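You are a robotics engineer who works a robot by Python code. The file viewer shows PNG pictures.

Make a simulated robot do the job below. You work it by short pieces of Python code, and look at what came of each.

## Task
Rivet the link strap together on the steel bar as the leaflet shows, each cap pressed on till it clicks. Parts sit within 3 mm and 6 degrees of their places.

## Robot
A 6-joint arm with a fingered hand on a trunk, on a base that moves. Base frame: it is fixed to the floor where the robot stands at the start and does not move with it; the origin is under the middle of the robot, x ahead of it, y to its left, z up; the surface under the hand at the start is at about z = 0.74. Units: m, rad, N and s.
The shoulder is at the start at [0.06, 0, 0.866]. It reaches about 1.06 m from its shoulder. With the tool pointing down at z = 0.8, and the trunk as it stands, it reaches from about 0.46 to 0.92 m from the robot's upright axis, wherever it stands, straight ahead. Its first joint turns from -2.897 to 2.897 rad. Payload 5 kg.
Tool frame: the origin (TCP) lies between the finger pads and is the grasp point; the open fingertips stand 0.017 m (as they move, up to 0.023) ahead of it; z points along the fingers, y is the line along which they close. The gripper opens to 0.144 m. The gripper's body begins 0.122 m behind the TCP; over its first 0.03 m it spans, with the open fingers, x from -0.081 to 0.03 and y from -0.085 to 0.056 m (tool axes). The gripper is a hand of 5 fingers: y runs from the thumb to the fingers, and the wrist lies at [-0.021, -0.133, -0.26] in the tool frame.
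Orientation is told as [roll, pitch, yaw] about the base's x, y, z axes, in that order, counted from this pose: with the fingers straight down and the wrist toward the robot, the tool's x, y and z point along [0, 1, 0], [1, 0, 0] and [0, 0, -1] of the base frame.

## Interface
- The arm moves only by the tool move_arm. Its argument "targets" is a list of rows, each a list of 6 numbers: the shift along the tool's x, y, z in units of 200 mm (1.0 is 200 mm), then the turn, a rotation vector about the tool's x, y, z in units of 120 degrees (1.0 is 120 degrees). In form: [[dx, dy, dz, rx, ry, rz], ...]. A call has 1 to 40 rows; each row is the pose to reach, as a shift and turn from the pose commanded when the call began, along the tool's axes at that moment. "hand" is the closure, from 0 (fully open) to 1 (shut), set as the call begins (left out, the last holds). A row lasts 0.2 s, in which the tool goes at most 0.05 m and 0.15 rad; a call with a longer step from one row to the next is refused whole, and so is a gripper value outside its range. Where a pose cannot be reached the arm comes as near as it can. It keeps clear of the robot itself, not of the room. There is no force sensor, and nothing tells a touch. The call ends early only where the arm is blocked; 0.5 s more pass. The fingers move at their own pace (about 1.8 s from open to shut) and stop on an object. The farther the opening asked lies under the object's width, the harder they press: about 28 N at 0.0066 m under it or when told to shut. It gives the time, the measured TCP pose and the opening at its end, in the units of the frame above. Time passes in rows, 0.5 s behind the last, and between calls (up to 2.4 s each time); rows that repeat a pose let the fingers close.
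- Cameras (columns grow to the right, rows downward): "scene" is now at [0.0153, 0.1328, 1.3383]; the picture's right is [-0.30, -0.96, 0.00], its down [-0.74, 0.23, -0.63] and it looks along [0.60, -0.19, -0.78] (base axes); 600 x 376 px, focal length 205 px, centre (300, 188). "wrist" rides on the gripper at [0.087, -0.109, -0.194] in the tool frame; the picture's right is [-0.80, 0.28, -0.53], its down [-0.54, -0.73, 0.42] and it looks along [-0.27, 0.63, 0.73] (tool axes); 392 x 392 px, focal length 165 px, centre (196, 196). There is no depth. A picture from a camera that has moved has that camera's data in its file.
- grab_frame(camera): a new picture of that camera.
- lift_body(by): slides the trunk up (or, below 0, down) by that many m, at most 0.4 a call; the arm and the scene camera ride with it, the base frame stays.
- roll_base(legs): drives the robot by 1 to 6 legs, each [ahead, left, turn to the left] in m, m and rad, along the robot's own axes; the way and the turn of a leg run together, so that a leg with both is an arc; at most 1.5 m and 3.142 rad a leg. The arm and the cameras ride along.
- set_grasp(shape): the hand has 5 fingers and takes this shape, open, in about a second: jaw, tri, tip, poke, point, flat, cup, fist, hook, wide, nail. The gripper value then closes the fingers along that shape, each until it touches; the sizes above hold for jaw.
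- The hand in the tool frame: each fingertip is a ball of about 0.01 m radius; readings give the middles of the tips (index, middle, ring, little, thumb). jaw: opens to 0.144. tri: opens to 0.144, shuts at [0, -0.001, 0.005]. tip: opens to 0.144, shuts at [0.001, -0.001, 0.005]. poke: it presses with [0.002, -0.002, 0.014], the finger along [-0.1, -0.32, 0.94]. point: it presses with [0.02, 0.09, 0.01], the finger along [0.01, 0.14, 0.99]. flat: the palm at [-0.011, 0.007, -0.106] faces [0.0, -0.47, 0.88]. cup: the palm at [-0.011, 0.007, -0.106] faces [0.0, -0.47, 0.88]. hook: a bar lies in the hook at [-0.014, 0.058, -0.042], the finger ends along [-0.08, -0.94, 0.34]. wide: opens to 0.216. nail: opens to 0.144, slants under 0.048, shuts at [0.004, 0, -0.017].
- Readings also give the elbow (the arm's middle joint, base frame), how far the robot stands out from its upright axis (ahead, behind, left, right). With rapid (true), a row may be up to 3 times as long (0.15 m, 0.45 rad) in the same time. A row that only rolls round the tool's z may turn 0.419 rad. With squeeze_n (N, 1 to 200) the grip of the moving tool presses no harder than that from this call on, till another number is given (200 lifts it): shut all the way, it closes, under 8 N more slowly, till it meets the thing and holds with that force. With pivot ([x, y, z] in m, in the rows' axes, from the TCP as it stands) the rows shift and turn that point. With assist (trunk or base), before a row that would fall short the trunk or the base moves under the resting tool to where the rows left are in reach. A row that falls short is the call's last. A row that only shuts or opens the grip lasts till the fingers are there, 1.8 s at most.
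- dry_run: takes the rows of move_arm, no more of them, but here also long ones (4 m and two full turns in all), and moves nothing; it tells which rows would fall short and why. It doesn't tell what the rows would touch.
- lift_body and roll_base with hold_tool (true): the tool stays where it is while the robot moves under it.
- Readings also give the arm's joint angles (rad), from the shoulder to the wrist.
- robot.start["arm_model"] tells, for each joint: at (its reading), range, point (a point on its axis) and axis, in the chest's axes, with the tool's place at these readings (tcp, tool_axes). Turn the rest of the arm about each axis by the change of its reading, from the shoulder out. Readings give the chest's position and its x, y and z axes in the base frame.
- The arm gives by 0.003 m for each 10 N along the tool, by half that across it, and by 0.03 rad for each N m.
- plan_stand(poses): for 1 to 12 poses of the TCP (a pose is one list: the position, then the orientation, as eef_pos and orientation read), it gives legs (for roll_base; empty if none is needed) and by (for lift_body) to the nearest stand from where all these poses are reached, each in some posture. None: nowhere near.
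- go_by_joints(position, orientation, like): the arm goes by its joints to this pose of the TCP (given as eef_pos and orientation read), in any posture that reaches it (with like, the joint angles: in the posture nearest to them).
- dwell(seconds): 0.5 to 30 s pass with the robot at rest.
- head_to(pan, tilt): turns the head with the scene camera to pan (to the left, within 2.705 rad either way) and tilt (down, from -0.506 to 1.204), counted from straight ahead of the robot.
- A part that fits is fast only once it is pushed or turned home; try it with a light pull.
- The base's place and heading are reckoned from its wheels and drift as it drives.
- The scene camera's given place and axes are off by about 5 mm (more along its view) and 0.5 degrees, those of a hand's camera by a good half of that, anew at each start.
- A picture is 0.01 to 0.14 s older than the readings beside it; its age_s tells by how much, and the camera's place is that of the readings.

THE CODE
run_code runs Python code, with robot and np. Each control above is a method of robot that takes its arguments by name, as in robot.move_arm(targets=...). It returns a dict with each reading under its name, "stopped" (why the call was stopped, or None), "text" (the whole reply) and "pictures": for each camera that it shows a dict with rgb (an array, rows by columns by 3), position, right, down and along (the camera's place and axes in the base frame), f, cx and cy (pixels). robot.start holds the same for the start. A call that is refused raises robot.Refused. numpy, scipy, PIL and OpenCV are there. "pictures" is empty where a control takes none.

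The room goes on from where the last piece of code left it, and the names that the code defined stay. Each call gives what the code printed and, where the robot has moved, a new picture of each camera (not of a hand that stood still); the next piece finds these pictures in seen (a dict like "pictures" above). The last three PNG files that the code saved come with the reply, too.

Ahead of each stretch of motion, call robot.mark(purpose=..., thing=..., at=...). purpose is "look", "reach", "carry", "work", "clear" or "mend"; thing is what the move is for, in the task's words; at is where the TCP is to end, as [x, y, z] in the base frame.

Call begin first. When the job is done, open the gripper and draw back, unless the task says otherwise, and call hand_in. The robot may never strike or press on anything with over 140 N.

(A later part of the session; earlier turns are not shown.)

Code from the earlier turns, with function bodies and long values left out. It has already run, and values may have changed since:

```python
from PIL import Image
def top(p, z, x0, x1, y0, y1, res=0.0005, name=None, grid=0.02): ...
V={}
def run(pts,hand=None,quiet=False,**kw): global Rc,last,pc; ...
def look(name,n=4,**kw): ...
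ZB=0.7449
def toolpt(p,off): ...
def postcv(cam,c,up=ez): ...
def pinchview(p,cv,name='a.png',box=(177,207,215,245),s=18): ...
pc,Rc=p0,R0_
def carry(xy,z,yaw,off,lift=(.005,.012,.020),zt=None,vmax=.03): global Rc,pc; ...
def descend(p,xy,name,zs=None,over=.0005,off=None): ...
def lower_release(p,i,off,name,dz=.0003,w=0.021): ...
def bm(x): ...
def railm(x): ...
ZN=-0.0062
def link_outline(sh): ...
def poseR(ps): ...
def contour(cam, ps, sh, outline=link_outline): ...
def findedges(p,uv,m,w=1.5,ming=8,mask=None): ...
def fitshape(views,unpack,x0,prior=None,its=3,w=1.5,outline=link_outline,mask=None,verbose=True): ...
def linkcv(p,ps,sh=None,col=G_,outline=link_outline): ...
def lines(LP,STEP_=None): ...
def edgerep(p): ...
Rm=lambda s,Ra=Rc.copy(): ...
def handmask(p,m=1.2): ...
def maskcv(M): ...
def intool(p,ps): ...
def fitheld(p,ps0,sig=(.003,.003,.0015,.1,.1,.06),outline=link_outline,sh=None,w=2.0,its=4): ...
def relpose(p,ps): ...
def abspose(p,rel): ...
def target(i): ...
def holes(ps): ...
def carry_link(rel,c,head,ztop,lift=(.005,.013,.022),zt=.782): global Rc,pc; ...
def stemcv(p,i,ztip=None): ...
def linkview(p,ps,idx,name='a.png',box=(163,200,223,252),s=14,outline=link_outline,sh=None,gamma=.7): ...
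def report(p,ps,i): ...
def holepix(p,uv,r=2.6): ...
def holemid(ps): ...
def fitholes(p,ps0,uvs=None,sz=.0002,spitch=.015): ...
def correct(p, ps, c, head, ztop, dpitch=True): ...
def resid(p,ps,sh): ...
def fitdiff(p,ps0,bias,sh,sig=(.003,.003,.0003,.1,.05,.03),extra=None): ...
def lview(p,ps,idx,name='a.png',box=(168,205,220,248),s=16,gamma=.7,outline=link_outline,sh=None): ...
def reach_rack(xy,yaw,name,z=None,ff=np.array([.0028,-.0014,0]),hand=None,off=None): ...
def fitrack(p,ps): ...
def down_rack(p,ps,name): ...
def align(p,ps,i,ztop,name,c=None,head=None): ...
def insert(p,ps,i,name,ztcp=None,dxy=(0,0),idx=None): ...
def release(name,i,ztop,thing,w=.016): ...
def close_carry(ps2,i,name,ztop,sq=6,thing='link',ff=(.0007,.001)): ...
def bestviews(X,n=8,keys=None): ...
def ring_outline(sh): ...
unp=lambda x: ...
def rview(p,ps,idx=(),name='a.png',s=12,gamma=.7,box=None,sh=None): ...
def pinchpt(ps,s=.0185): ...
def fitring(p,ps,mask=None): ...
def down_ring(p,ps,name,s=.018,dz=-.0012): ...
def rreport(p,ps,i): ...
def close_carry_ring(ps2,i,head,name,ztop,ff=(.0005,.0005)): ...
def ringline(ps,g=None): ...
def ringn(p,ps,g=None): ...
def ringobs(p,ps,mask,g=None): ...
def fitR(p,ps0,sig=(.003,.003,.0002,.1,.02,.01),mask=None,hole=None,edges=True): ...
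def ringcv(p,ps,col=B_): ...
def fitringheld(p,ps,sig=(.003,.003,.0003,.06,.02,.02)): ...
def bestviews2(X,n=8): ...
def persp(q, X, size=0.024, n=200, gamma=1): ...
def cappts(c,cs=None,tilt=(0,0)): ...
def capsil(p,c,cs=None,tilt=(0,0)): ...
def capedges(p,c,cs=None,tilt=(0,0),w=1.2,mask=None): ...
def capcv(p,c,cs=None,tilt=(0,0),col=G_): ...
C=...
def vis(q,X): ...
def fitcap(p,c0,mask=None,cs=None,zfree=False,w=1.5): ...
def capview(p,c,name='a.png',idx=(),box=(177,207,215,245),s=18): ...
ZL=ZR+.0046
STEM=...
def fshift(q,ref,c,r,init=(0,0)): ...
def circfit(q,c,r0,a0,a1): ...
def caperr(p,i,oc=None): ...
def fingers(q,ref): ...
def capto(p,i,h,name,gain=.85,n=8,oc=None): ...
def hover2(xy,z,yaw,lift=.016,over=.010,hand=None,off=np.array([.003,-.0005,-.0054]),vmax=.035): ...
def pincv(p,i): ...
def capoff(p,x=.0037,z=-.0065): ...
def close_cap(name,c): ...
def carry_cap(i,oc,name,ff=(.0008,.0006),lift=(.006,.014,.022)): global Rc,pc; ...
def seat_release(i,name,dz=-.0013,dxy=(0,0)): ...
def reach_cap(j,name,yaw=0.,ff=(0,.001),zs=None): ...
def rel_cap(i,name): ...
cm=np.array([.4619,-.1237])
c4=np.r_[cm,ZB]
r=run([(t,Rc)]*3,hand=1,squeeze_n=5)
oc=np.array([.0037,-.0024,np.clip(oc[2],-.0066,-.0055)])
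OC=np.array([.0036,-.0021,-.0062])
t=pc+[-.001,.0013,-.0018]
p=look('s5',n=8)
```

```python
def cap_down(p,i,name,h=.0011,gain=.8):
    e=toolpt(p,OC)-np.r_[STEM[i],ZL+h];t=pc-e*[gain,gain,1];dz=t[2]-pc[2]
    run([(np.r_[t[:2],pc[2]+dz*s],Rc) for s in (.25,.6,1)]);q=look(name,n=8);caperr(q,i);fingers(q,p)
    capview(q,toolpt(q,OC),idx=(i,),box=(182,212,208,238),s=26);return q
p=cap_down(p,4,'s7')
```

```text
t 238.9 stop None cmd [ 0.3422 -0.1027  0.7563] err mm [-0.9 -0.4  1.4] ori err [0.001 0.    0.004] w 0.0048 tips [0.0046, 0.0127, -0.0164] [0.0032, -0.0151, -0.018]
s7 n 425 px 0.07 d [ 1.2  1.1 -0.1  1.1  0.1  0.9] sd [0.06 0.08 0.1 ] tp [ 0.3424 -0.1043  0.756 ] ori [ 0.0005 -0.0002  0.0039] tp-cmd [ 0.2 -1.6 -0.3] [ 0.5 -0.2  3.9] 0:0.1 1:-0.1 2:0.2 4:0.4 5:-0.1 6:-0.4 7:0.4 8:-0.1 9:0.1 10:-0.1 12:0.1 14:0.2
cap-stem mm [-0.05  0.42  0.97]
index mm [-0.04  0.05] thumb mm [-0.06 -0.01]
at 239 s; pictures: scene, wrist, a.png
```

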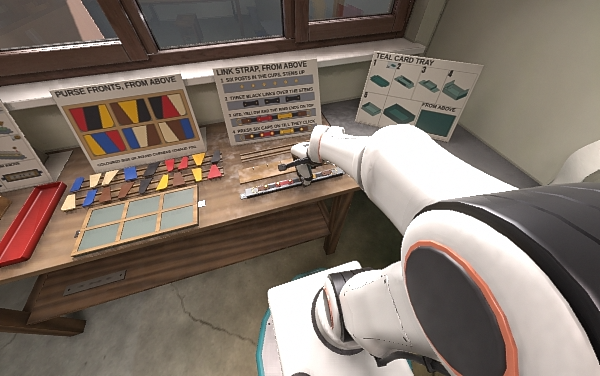

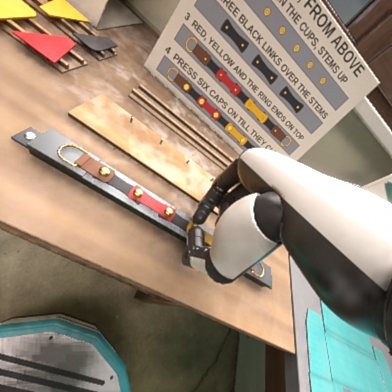

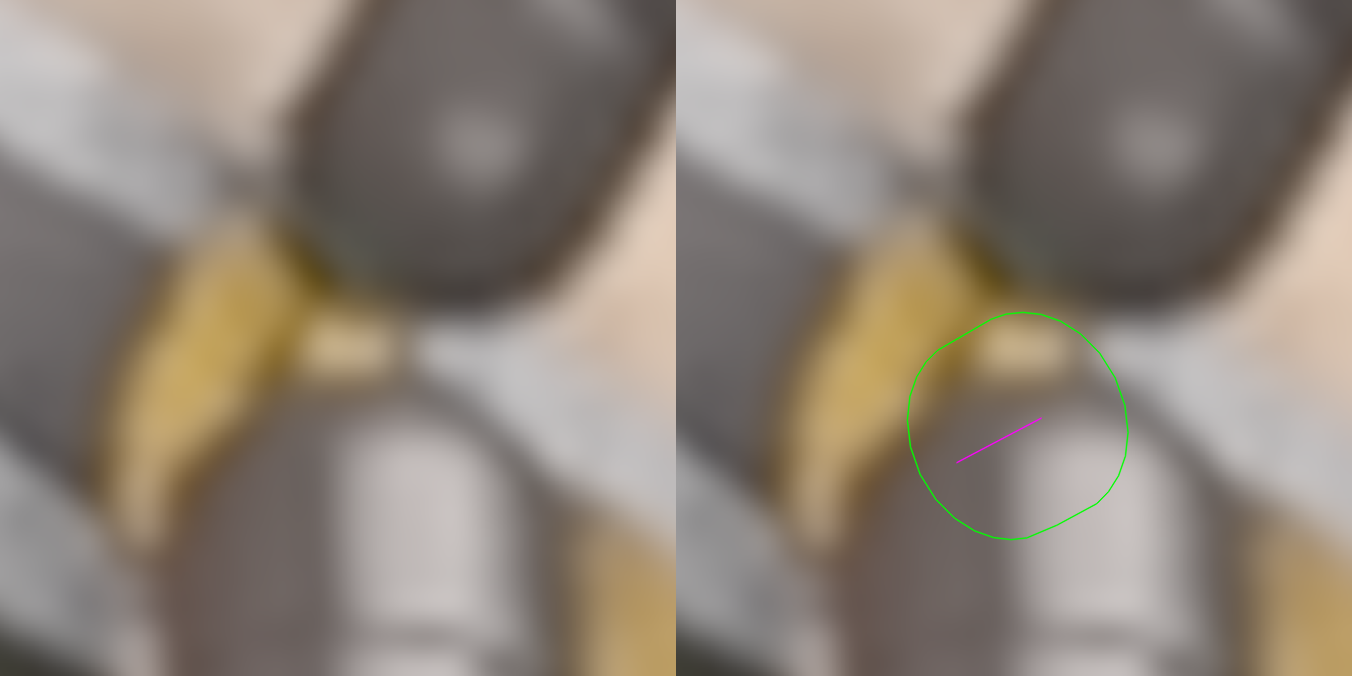

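```python
p=rel_cap(4,'s')
cf=fitcap(p,np.r_[STEM[4],ZL+.0012]);assert np.hypot(*(cf[:2]-STEM[4]))<.002
p,c5=reach_cap(5,'t',ff=(0,.0012))
Image.fromarray(np.vstack([top(V[k],ZL,.322,.360,-.26,-.08,.0001,None,.005) for k in ['t1','t2']])).save('b.png');print(p['position'])
```

```text
t 240.4 stop None cmd [ 0.3422 -0.1027  0.7563] err mm [-0.8 -0.4  1.6] ori err [0.001 0.    0.004] w 0.0206 tips [0.0041, 0.0208, -0.016] [0.0035, -0.0221, -0.0184]
cap [ 0.3417 -0.1009  0.7625] n 16 rms 0.17 in tool [ 0.0035 -0.0006 -0.0062]
t 242.4 stop None cmd [ 0.4448 -0.1896  0.7542] err mm [1.1 0.1 1.2] ori err [0.003 0.002 0.004] w 0.0208 tips [0.0041, 0.0208, -0.016] [0.0035, -0.0221, -0.0184]
t1 n 311 px 0.07 d [ 0.1  0.2 -0.3  1.5  0.5 -0.6] sd [0.03 0.05 0.05] tp [ 0.4462 -0.1894  0.7535] ori [0.0014 0.0019 0.0031] tp-cmd [ 1.4  0.1 -0.7] [1.4 1.9 3.1] 0:-0.0 1:-0.0 4:-0.2 5:0.5 7:0.1 10:-0.1 11:0.5 12:-0.0 13:0.0 14:-0.0 15:-0.1
cap [ 0.4453 -0.1873  0.7479] n 9 rms 0.14 in tool [ 0.0021 -0.0009  0.0056]
t 243.6 stop None cmd [ 0.4443 -0.1909  0.7419] err mm [ 0.9 -0.4  0.2] ori err [0.003 0.    0.004] w 0.0211 tips [0.0041, 0.0208, -0.016] [0.0035, -0.0221, -0.0184]
t2 n 287 px 0.07 d [ 0.4  0.3 -1.   0.7  0.1 -0.8] sd [0.03 0.05 0.05] tp [ 0.4459 -0.1917  0.7416] ori [0.0008 0.0004 0.0035] tp-cmd [ 1.5 -0.8 -0.3] [0.8 0.4 3.5] 0:0.0 1:0.0 4:-0.2 5:0.3 7:0.2 10:-0.1 11:0.4 12:0.0 13:-0.0 14:0.0 15:-0.1
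part in tool [ 0.0042 -0.0012 -0.0063]
cap [ 0.4444 -0.1876  0.7479] n 10 rms 0.08 in tool [ 0.0042 -0.0015 -0.0063]
[ 0.3331 -0.1036  0.9376]
at 244 s; pictures: scene, wrist, c.png, a.png, b.png
```

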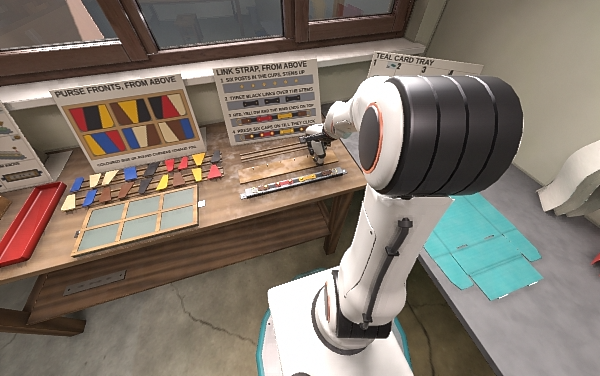

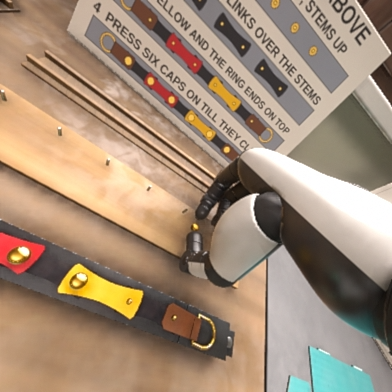

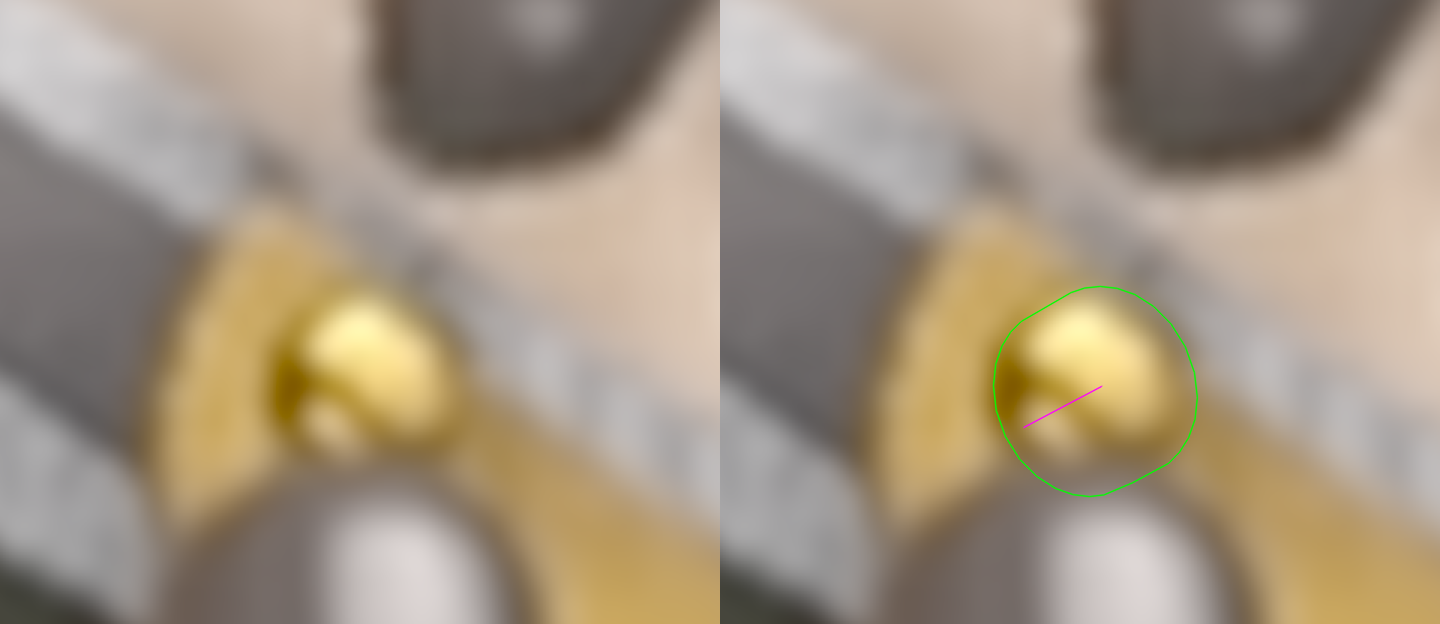

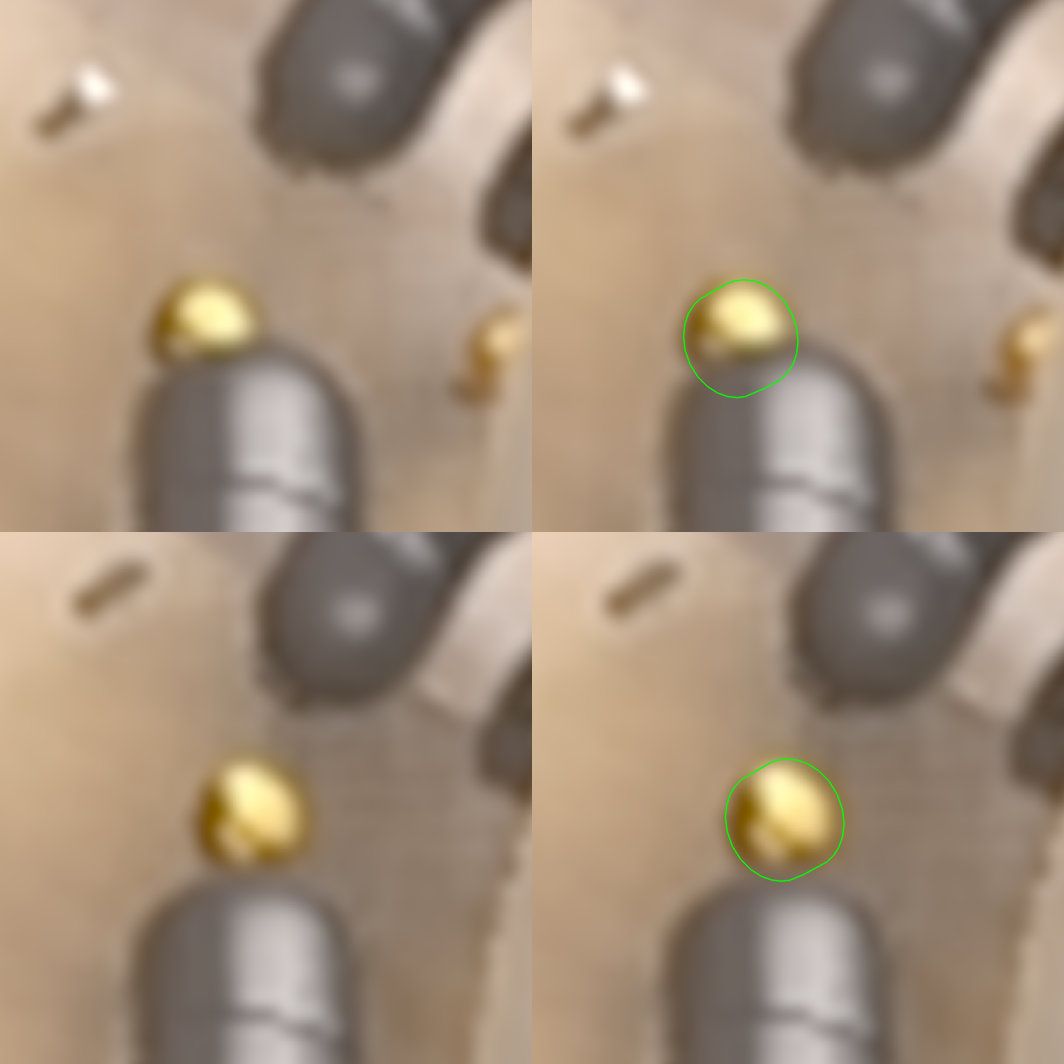

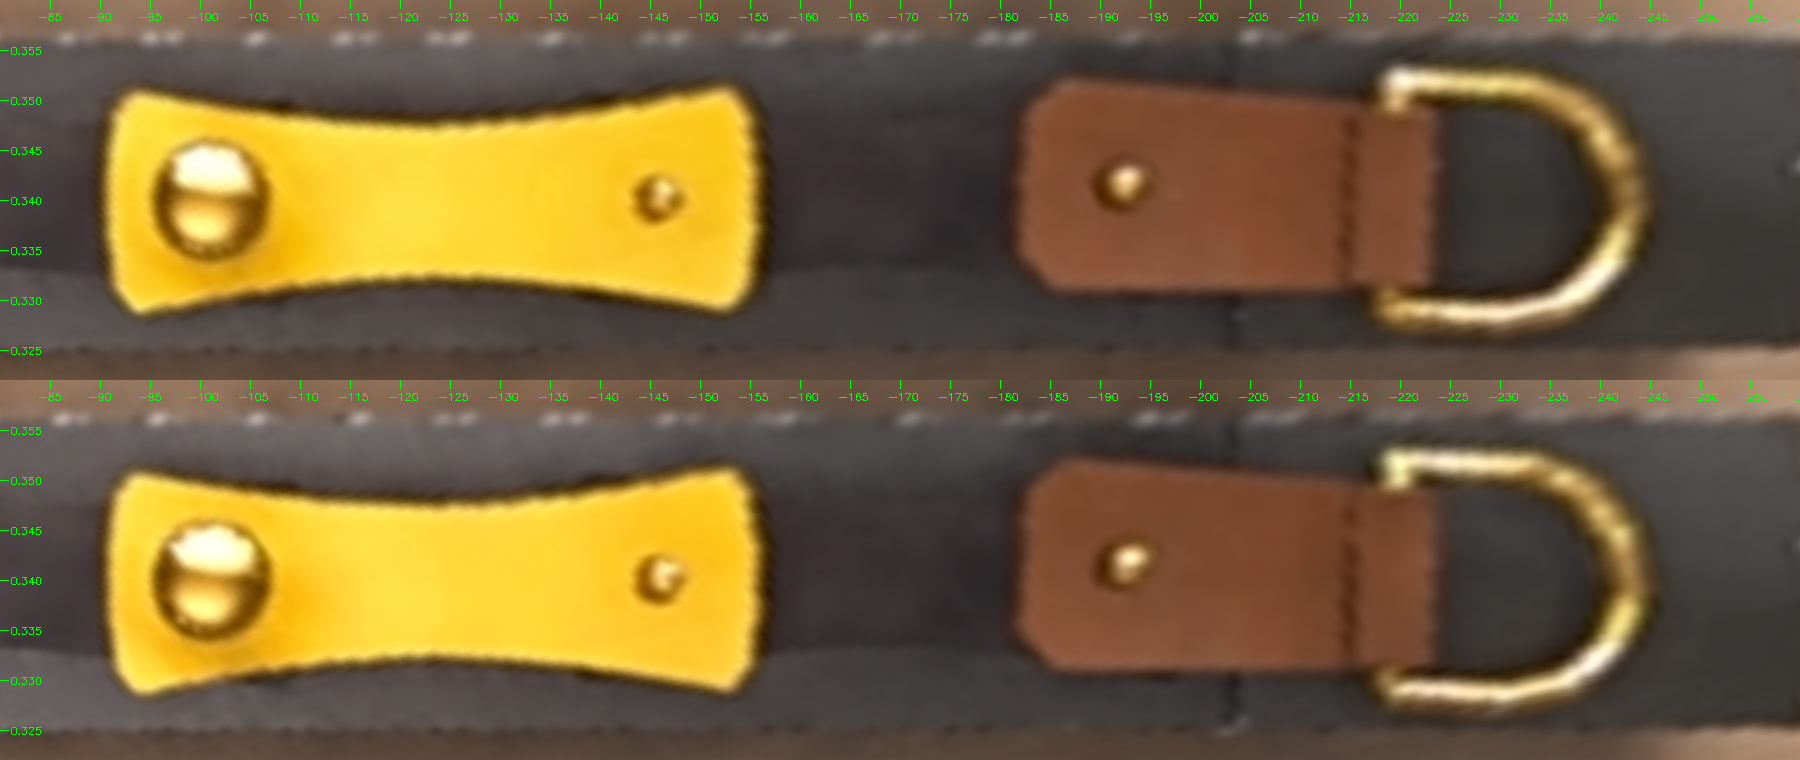

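```python
STEM[5]=np.array([.3404,-.1459]);STEM[6]=np.array([.3415,-.1914])
t=pc+[0,.0007,0]
r=run([(t,Rc)]*3,hand=1,squeeze_n=5)
p=look('t3',n=10,verbose=False);oc=capoff(p,z=p['tp'][2]-ZB);print(oc,r['width']);capview(p,toolpt(p,oc),box=(182,212,208,238),s=26)
assert .002<r['width']<.007 and abs(oc[1]+.0024)<.0012
oc=np.array([.0037,-.0024,np.clip(oc[2],-.0066,-.0055)])
p,OC=carry_cap(5,oc,'t4',ff=(.0002,.0016))
```

```text
t 245.7 stop None cmd [ 0.4443 -0.1902  0.7419] err mm [ 0.5 -1.1  1.7] ori err [0.003 0.    0.004] w 0.0028 tips [0.0044, 0.0104, -0.015] [0.0028, -0.0141, -0.0171]
index mm [ 0.02 -1.12] thumb mm [ 0.41 -0.17]
[ 0.0039 -0.003  -0.0059] 0.0028
t 248.0 stop None cmd [ 0.343  -0.148   0.7634] err mm [-1.3  0.7  0.2] ori err [ 0.001 -0.002  0.004] w 0.0031 tips [0.0044, 0.0104, -0.015] [0.0025, -0.0148, -0.0179]
t4 n 394 px 0.07 d [ 0.  -0.5  0.6  0.8 -0.9  1.6] sd [0.07 0.12 0.14] tp [ 0.3426 -0.1484  0.7633] ori [-0.     -0.0003  0.0043] tp-cmd [-0.4 -0.4 -0. ] [-0.  -0.3  4.3] 0:0.1 1:-0.2 2:0.0 4:0.3 5:-0.1 8:-0.1 9:-0.0 12:0.1 14:0.1
index mm [ 0.79 -0.54] thumb mm [-0.    0.87]
oc [ 0.0041 -0.0022 -0.0059]
cap-stem mm [-0.1   1.57  7.96]
at 248 s; pictures: scene, wrist, a.png, b.png
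```

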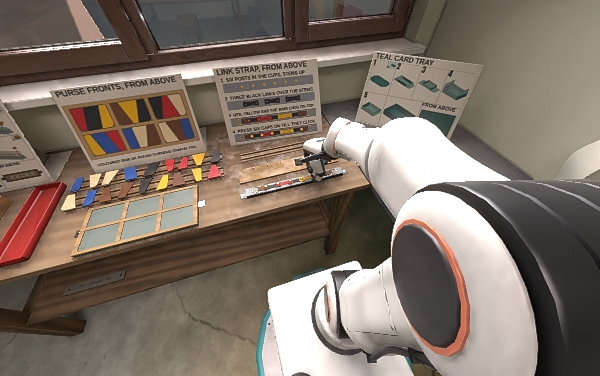

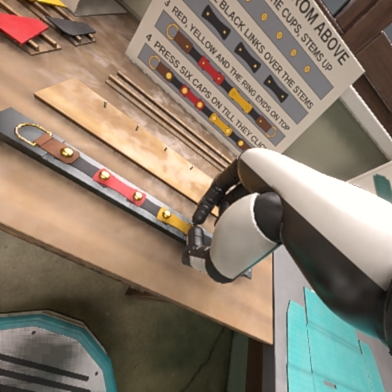

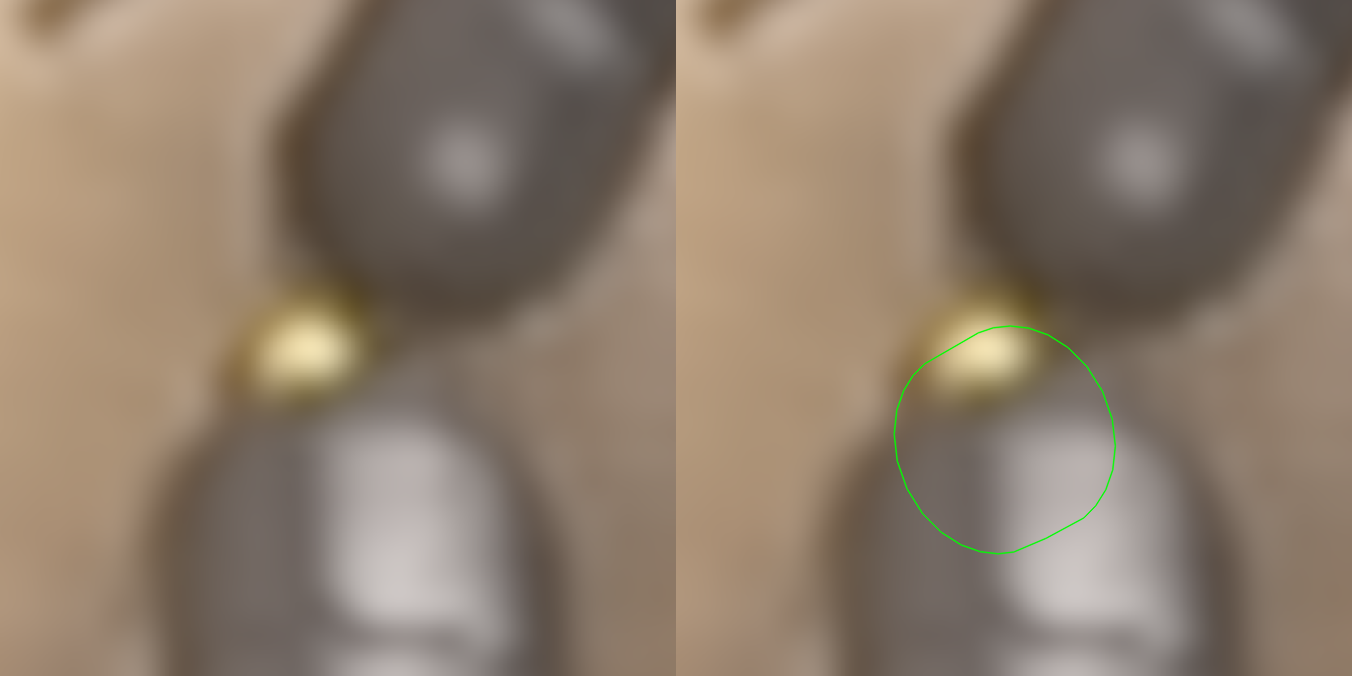

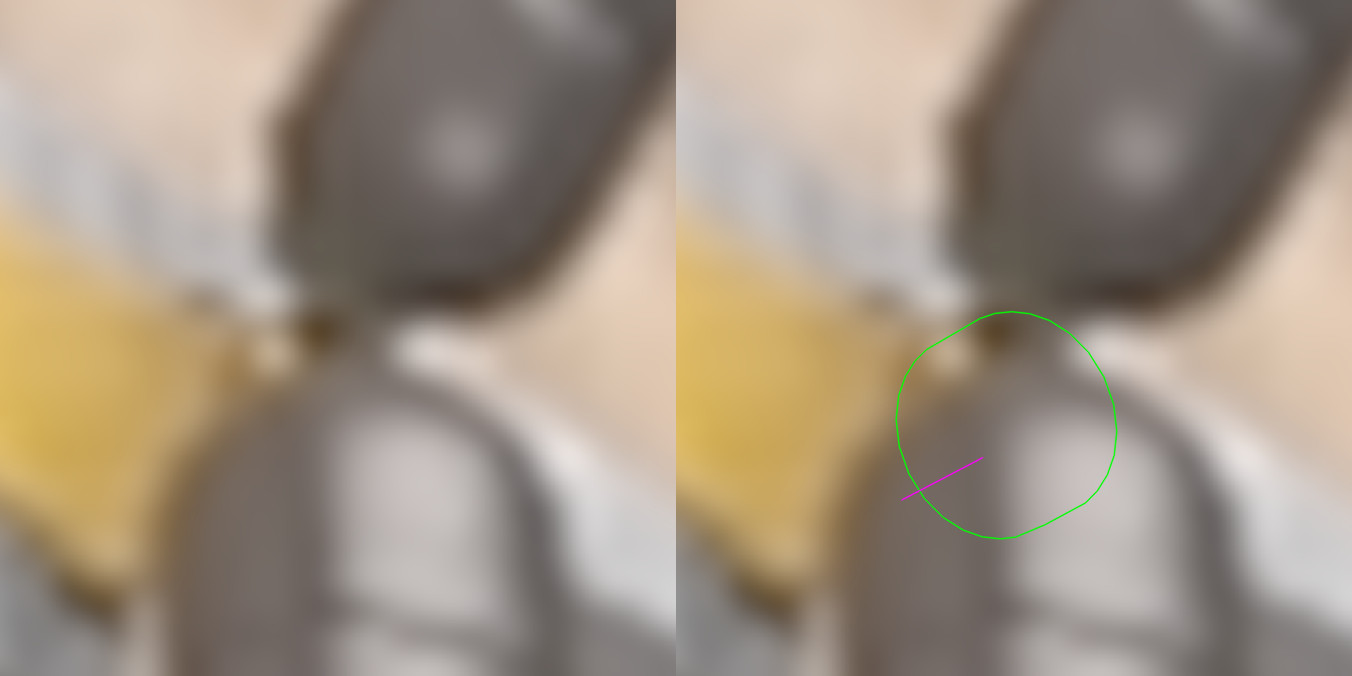

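```python
OC=np.array([.0055,-.0022,-.0059]);caperr(p,5)
p=capto(p,5,.006,'t5',gain=.8,n=12);fingers(p,V['t4'])
im=capview(p,toolpt(p,OC),None,idx=(5,),box=(182,212,208,238),s=26)
Image.fromarray(np.vstack([im,capview(V['s5'],toolpt(V['s5'],[.0036,-.0021,-.0062]),None,idx=(4,),box=(182,212,208,238),s=26)])).save('a.png')
```

```text
cap-stem mm [-0.07  2.98  7.98]
t 248.6 stop None cmd [ 0.3431 -0.1504  0.7614] err mm [-0.4 -1.3  1.6] ori err [0.003 0.    0.004] w 0.0031 tips [0.0044, 0.0104, -0.015] [0.0027, -0.0142, -0.0171]
t5 n 397 px 0.07 d [ 0.6 -0.2  0.4  2.1  0.8  0.7] sd [0.07 0.12 0.14] tp [ 0.3432 -0.1518  0.762 ] ori [0.0014 0.0006 0.0046] tp-cmd [ 0.2 -1.4  0.6] [1.4 0.7 4.6] 0:0.1 1:-0.1 2:0.1 4:0.3 5:-0.1 8:-0.2 9:-0.0 12:0.1 14:0.1
cap-stem mm [ 0.61 -0.39  6.67]
index mm [0.17 0.08] thumb mm [ 0.08 -0.2 ]
at 249 s; pictures: scene, wrist, a.png
```

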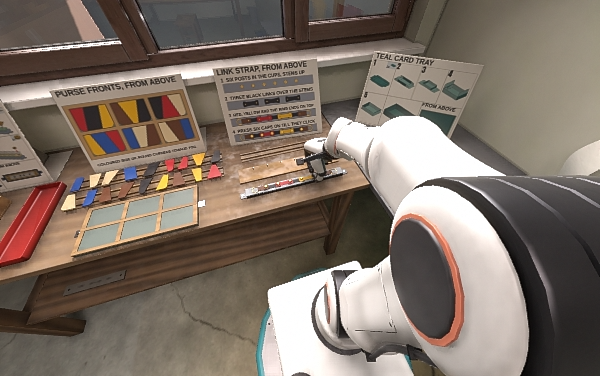

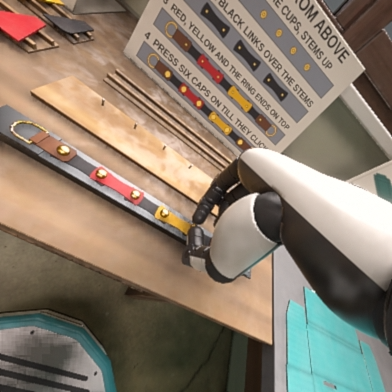

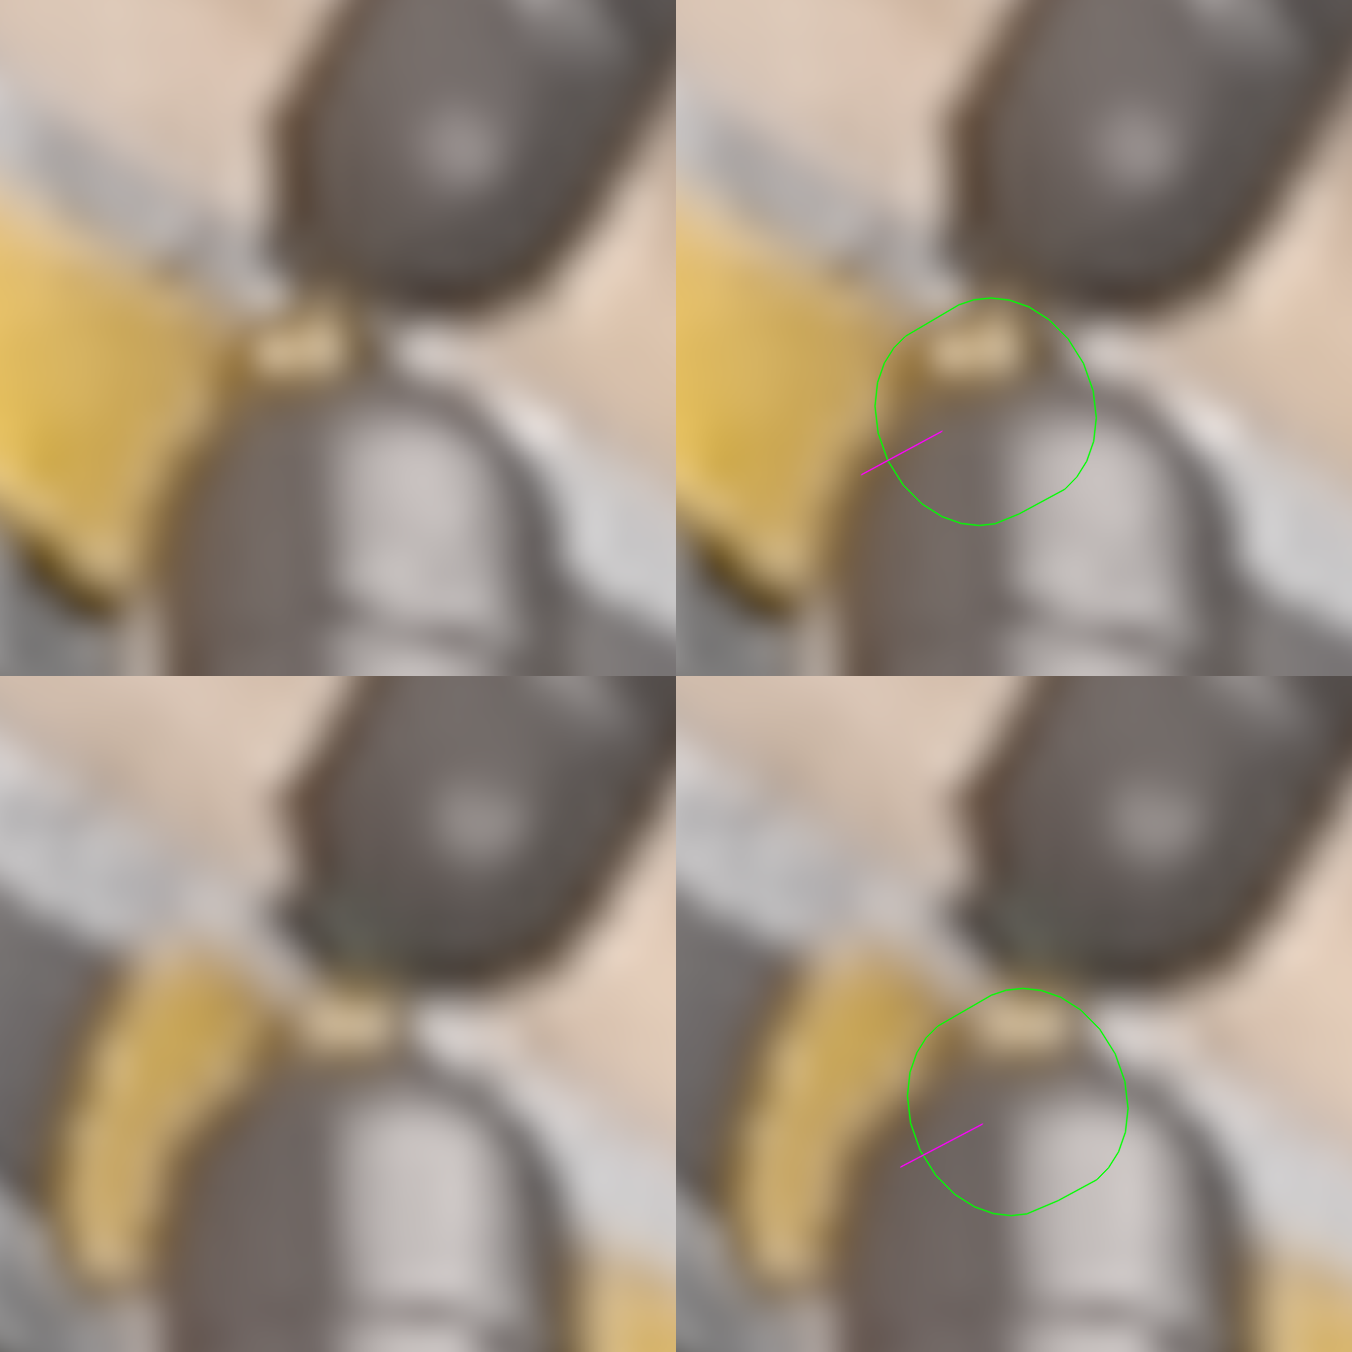

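```python
OC=np.array([.0057,-.0024,-.0057]);caperr(p,5)
p=cap_down(p,5,'t6',h=.0022)
```

```text
cap-stem mm [ 0.41 -0.19  6.47]
t 249.4 stop None cmd [ 0.3427 -0.1502  0.7571] err mm [ 0.7 -1.3  0.7] ori err [0.003 0.002 0.004] w 0.0031 tips [0.0044, 0.0104, -0.015] [0.0027, -0.0142, -0.0171]
t6 n 396 px 0.07 d [-0.9 -0.5 -0.3  0.4  1.8  1. ] sd [0.07 0.12 0.14] tp [ 0.3435 -0.1515  0.7575] ori [0.0006 0.0016 0.0048] tp-cmd [ 0.8 -1.2  0.3] [0.6 1.6 4.8] 0:0.1 1:-0.1 2:0.0 4:0.3 5:-0.1 8:-0.2 9:0.0 12:0.1 14:0.2
cap-stem mm [0.69 0.12 1.92]
index mm [-0.04  0.  ] thumb mm [-0.01  0.04]
at 249 s; pictures: scene, wrist, a.png
```

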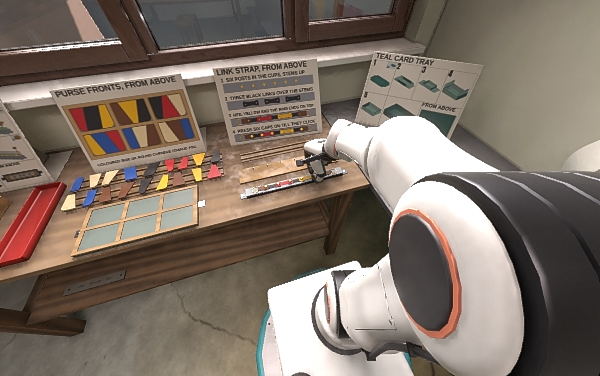

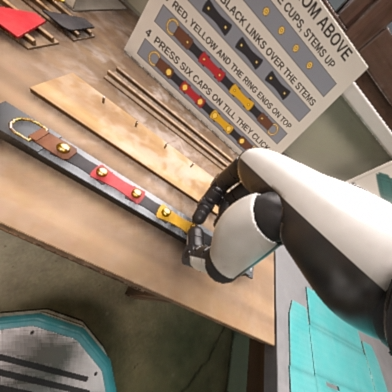

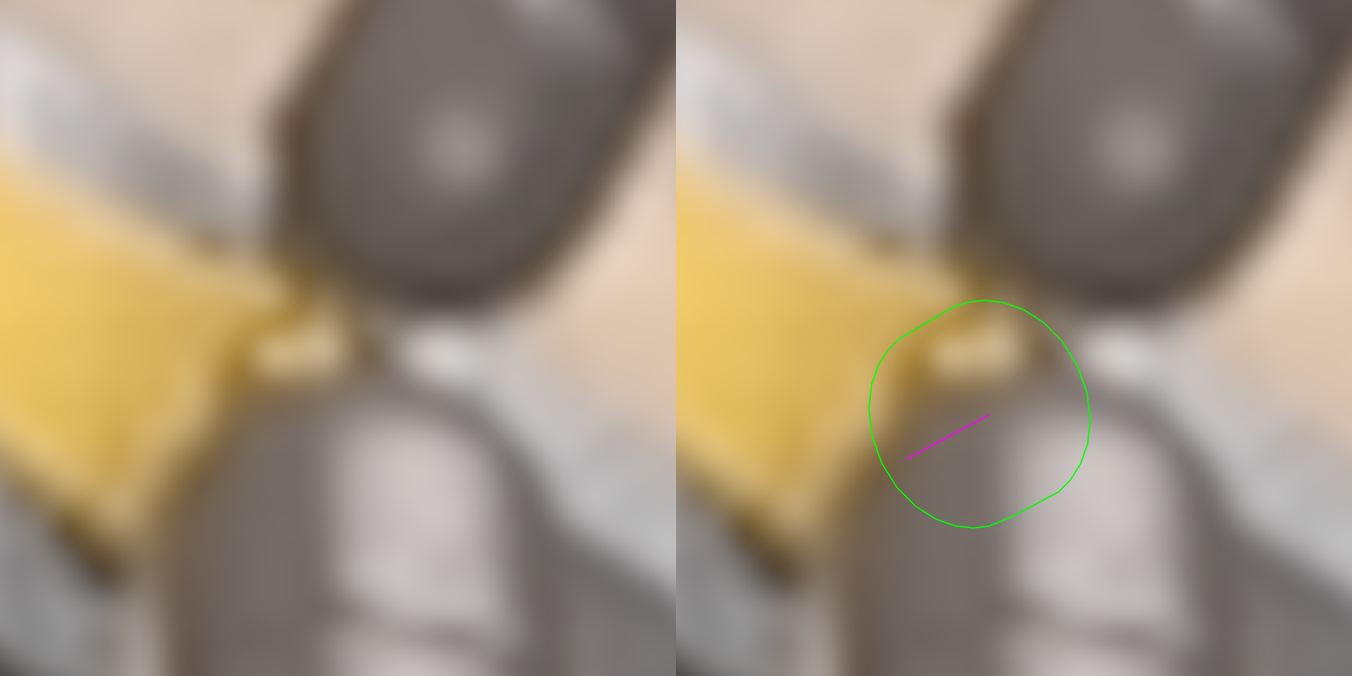

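```python
run([(pc+[-.0003,0,-.0009],Rc)])
p=rel_cap(5,'t')
cf=fitcap(p,np.r_[STEM[5],ZL+.0012]);assert np.hypot(*(cf[:2]-STEM[5]))<.002
c=C[6];robot.mark(purpose='reach',thing='cap',at=[float(c[0])+.002,float(c[1])-.003,float(c[2]+ZN)])
hover2(c[:2]+[.0005,.0008],c[2]+ZN+.011,0.,over=.011)
p=look('u1',n=8);cf=fitcap(p,c);pinchview(p,capcv(p,c)+pincv(p,6));
```

```text
t 249.9 stop None cmd [ 0.3424 -0.1502  0.7562] err mm [-0.5 -1.6 -0.5] ori err [0.001 0.    0.004] w 0.0031 tips [0.0044, 0.0104, -0.015] [0.0027, -0.0142, -0.0171]
t 251.6 stop None cmd [ 0.3424 -0.1502  0.7562] err mm [-0.5 -1.7 -0.4] ori err [0.001 0.    0.004] w 0.0211 tips [0.0044, 0.0204, -0.0147] [0.0031, -0.0222, -0.0173]
cap [ 0.3405 -0.1468  0.7625] n 10 rms 0.14 in tool [ 0.0051 -0.002  -0.006 ]
t 254.3 stop None cmd [ 0.4576 -0.2221  0.7606] err mm [-0.6 -0.9  0.7] ori err [0.001 0.    0.004] w 0.0211 tips [0.0044, 0.0204, -0.0147] [0.0031, -0.0222, -0.0173]
u1 n 283 px 0.07 d [ 0.3 -0.1 -0.4  0.9  0.1 -1.1] sd [0.02 0.04 0.05] tp [ 0.4586 -0.2227  0.761 ] ori [-0.0002  0.0005  0.0033] tp-cmd [ 1.  -0.6  0.4] [-0.2  0.5  3.3] 0:-0.0 1:-0.0 4:-0.2 5:0.4 7:0.2 10:-0.1 11:0.7 12:-0.0 13:0.1 14:-0.0 15:-0.2
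cap [ 0.4573 -0.219   0.7558] n 12 rms 0.17 in tool [ 0.0037 -0.0013  0.0052]
at 254 s; pictures: scene, wrist, c.png, a.png
```

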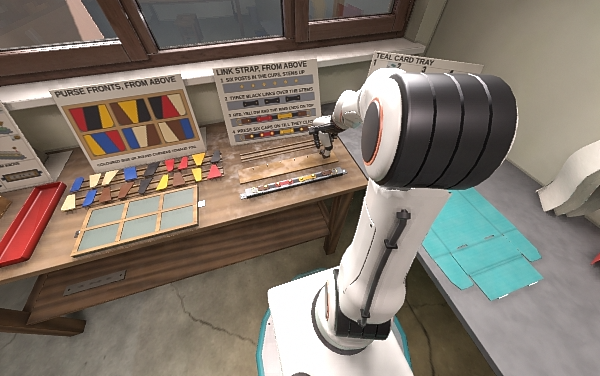

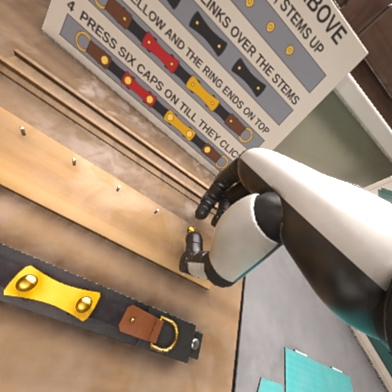

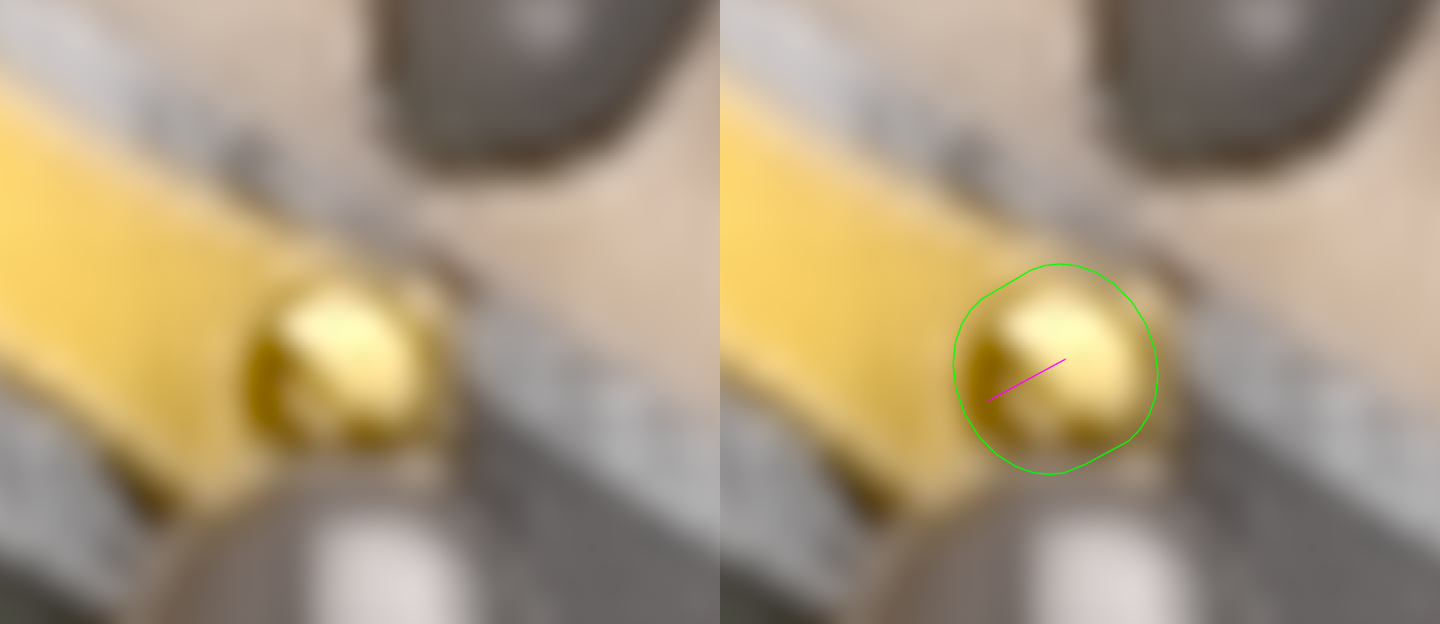

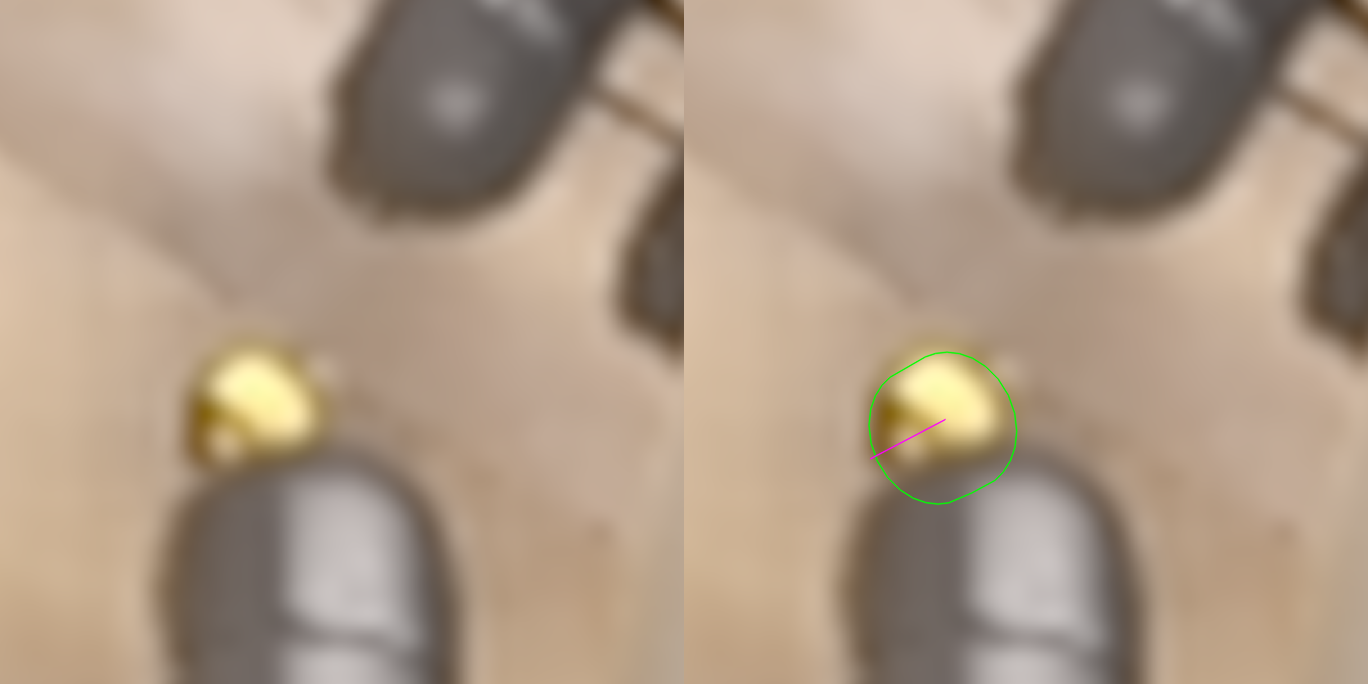

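```python
c6=np.array([.4566,-.2194,.7558])
p=descend(p,c6[:2],'u2',zs=c6[2],off=np.array([.0030,-.0020,-.0054]),over=.0004)
cf=fitcap(p,c6);pinchview(p,capcv(p,c6)+pincv(p,6));
Image.fromarray(np.vstack([top(V[k],ZL,.322,.360,-.26,-.08,.0001,None,.005) for k in ['u1','u2']])).save('b.png');print(p['position'])
```

```text
t 255.4 stop None cmd [ 0.4576 -0.2218  0.7488] err mm [ 0.2 -0.   0.1] ori err [0.003 0.    0.004] w 0.0211 tips [0.0044, 0.0204, -0.0147] [0.0031, -0.0222, -0.0173]
u2 n 266 px 0.08 d [ 1.   0.  -1.8  0.9  0.1 -0.5] sd [0.02 0.04 0.05] tp [ 0.4578 -0.2222  0.7486] ori [0.0012 0.0012 0.003 ] tp-cmd [ 0.2 -0.4 -0.2] [1.2 1.2 3. ] 0:-0.0 1:0.0 4:-0.2 5:0.4 7:0.1 10:0.0 11:0.7 12:0.0 13:-0.0 14:0.0 15:-0.1
part in tool [ 0.0028 -0.0012 -0.0072]
cap [ 0.4571 -0.2193  0.7558] n 13 rms 0.22 in tool [ 0.0028 -0.0007 -0.0072]
[ 0.3452 -0.1341  0.9448]
at 255 s; pictures: scene, wrist, a.png, b.png
```

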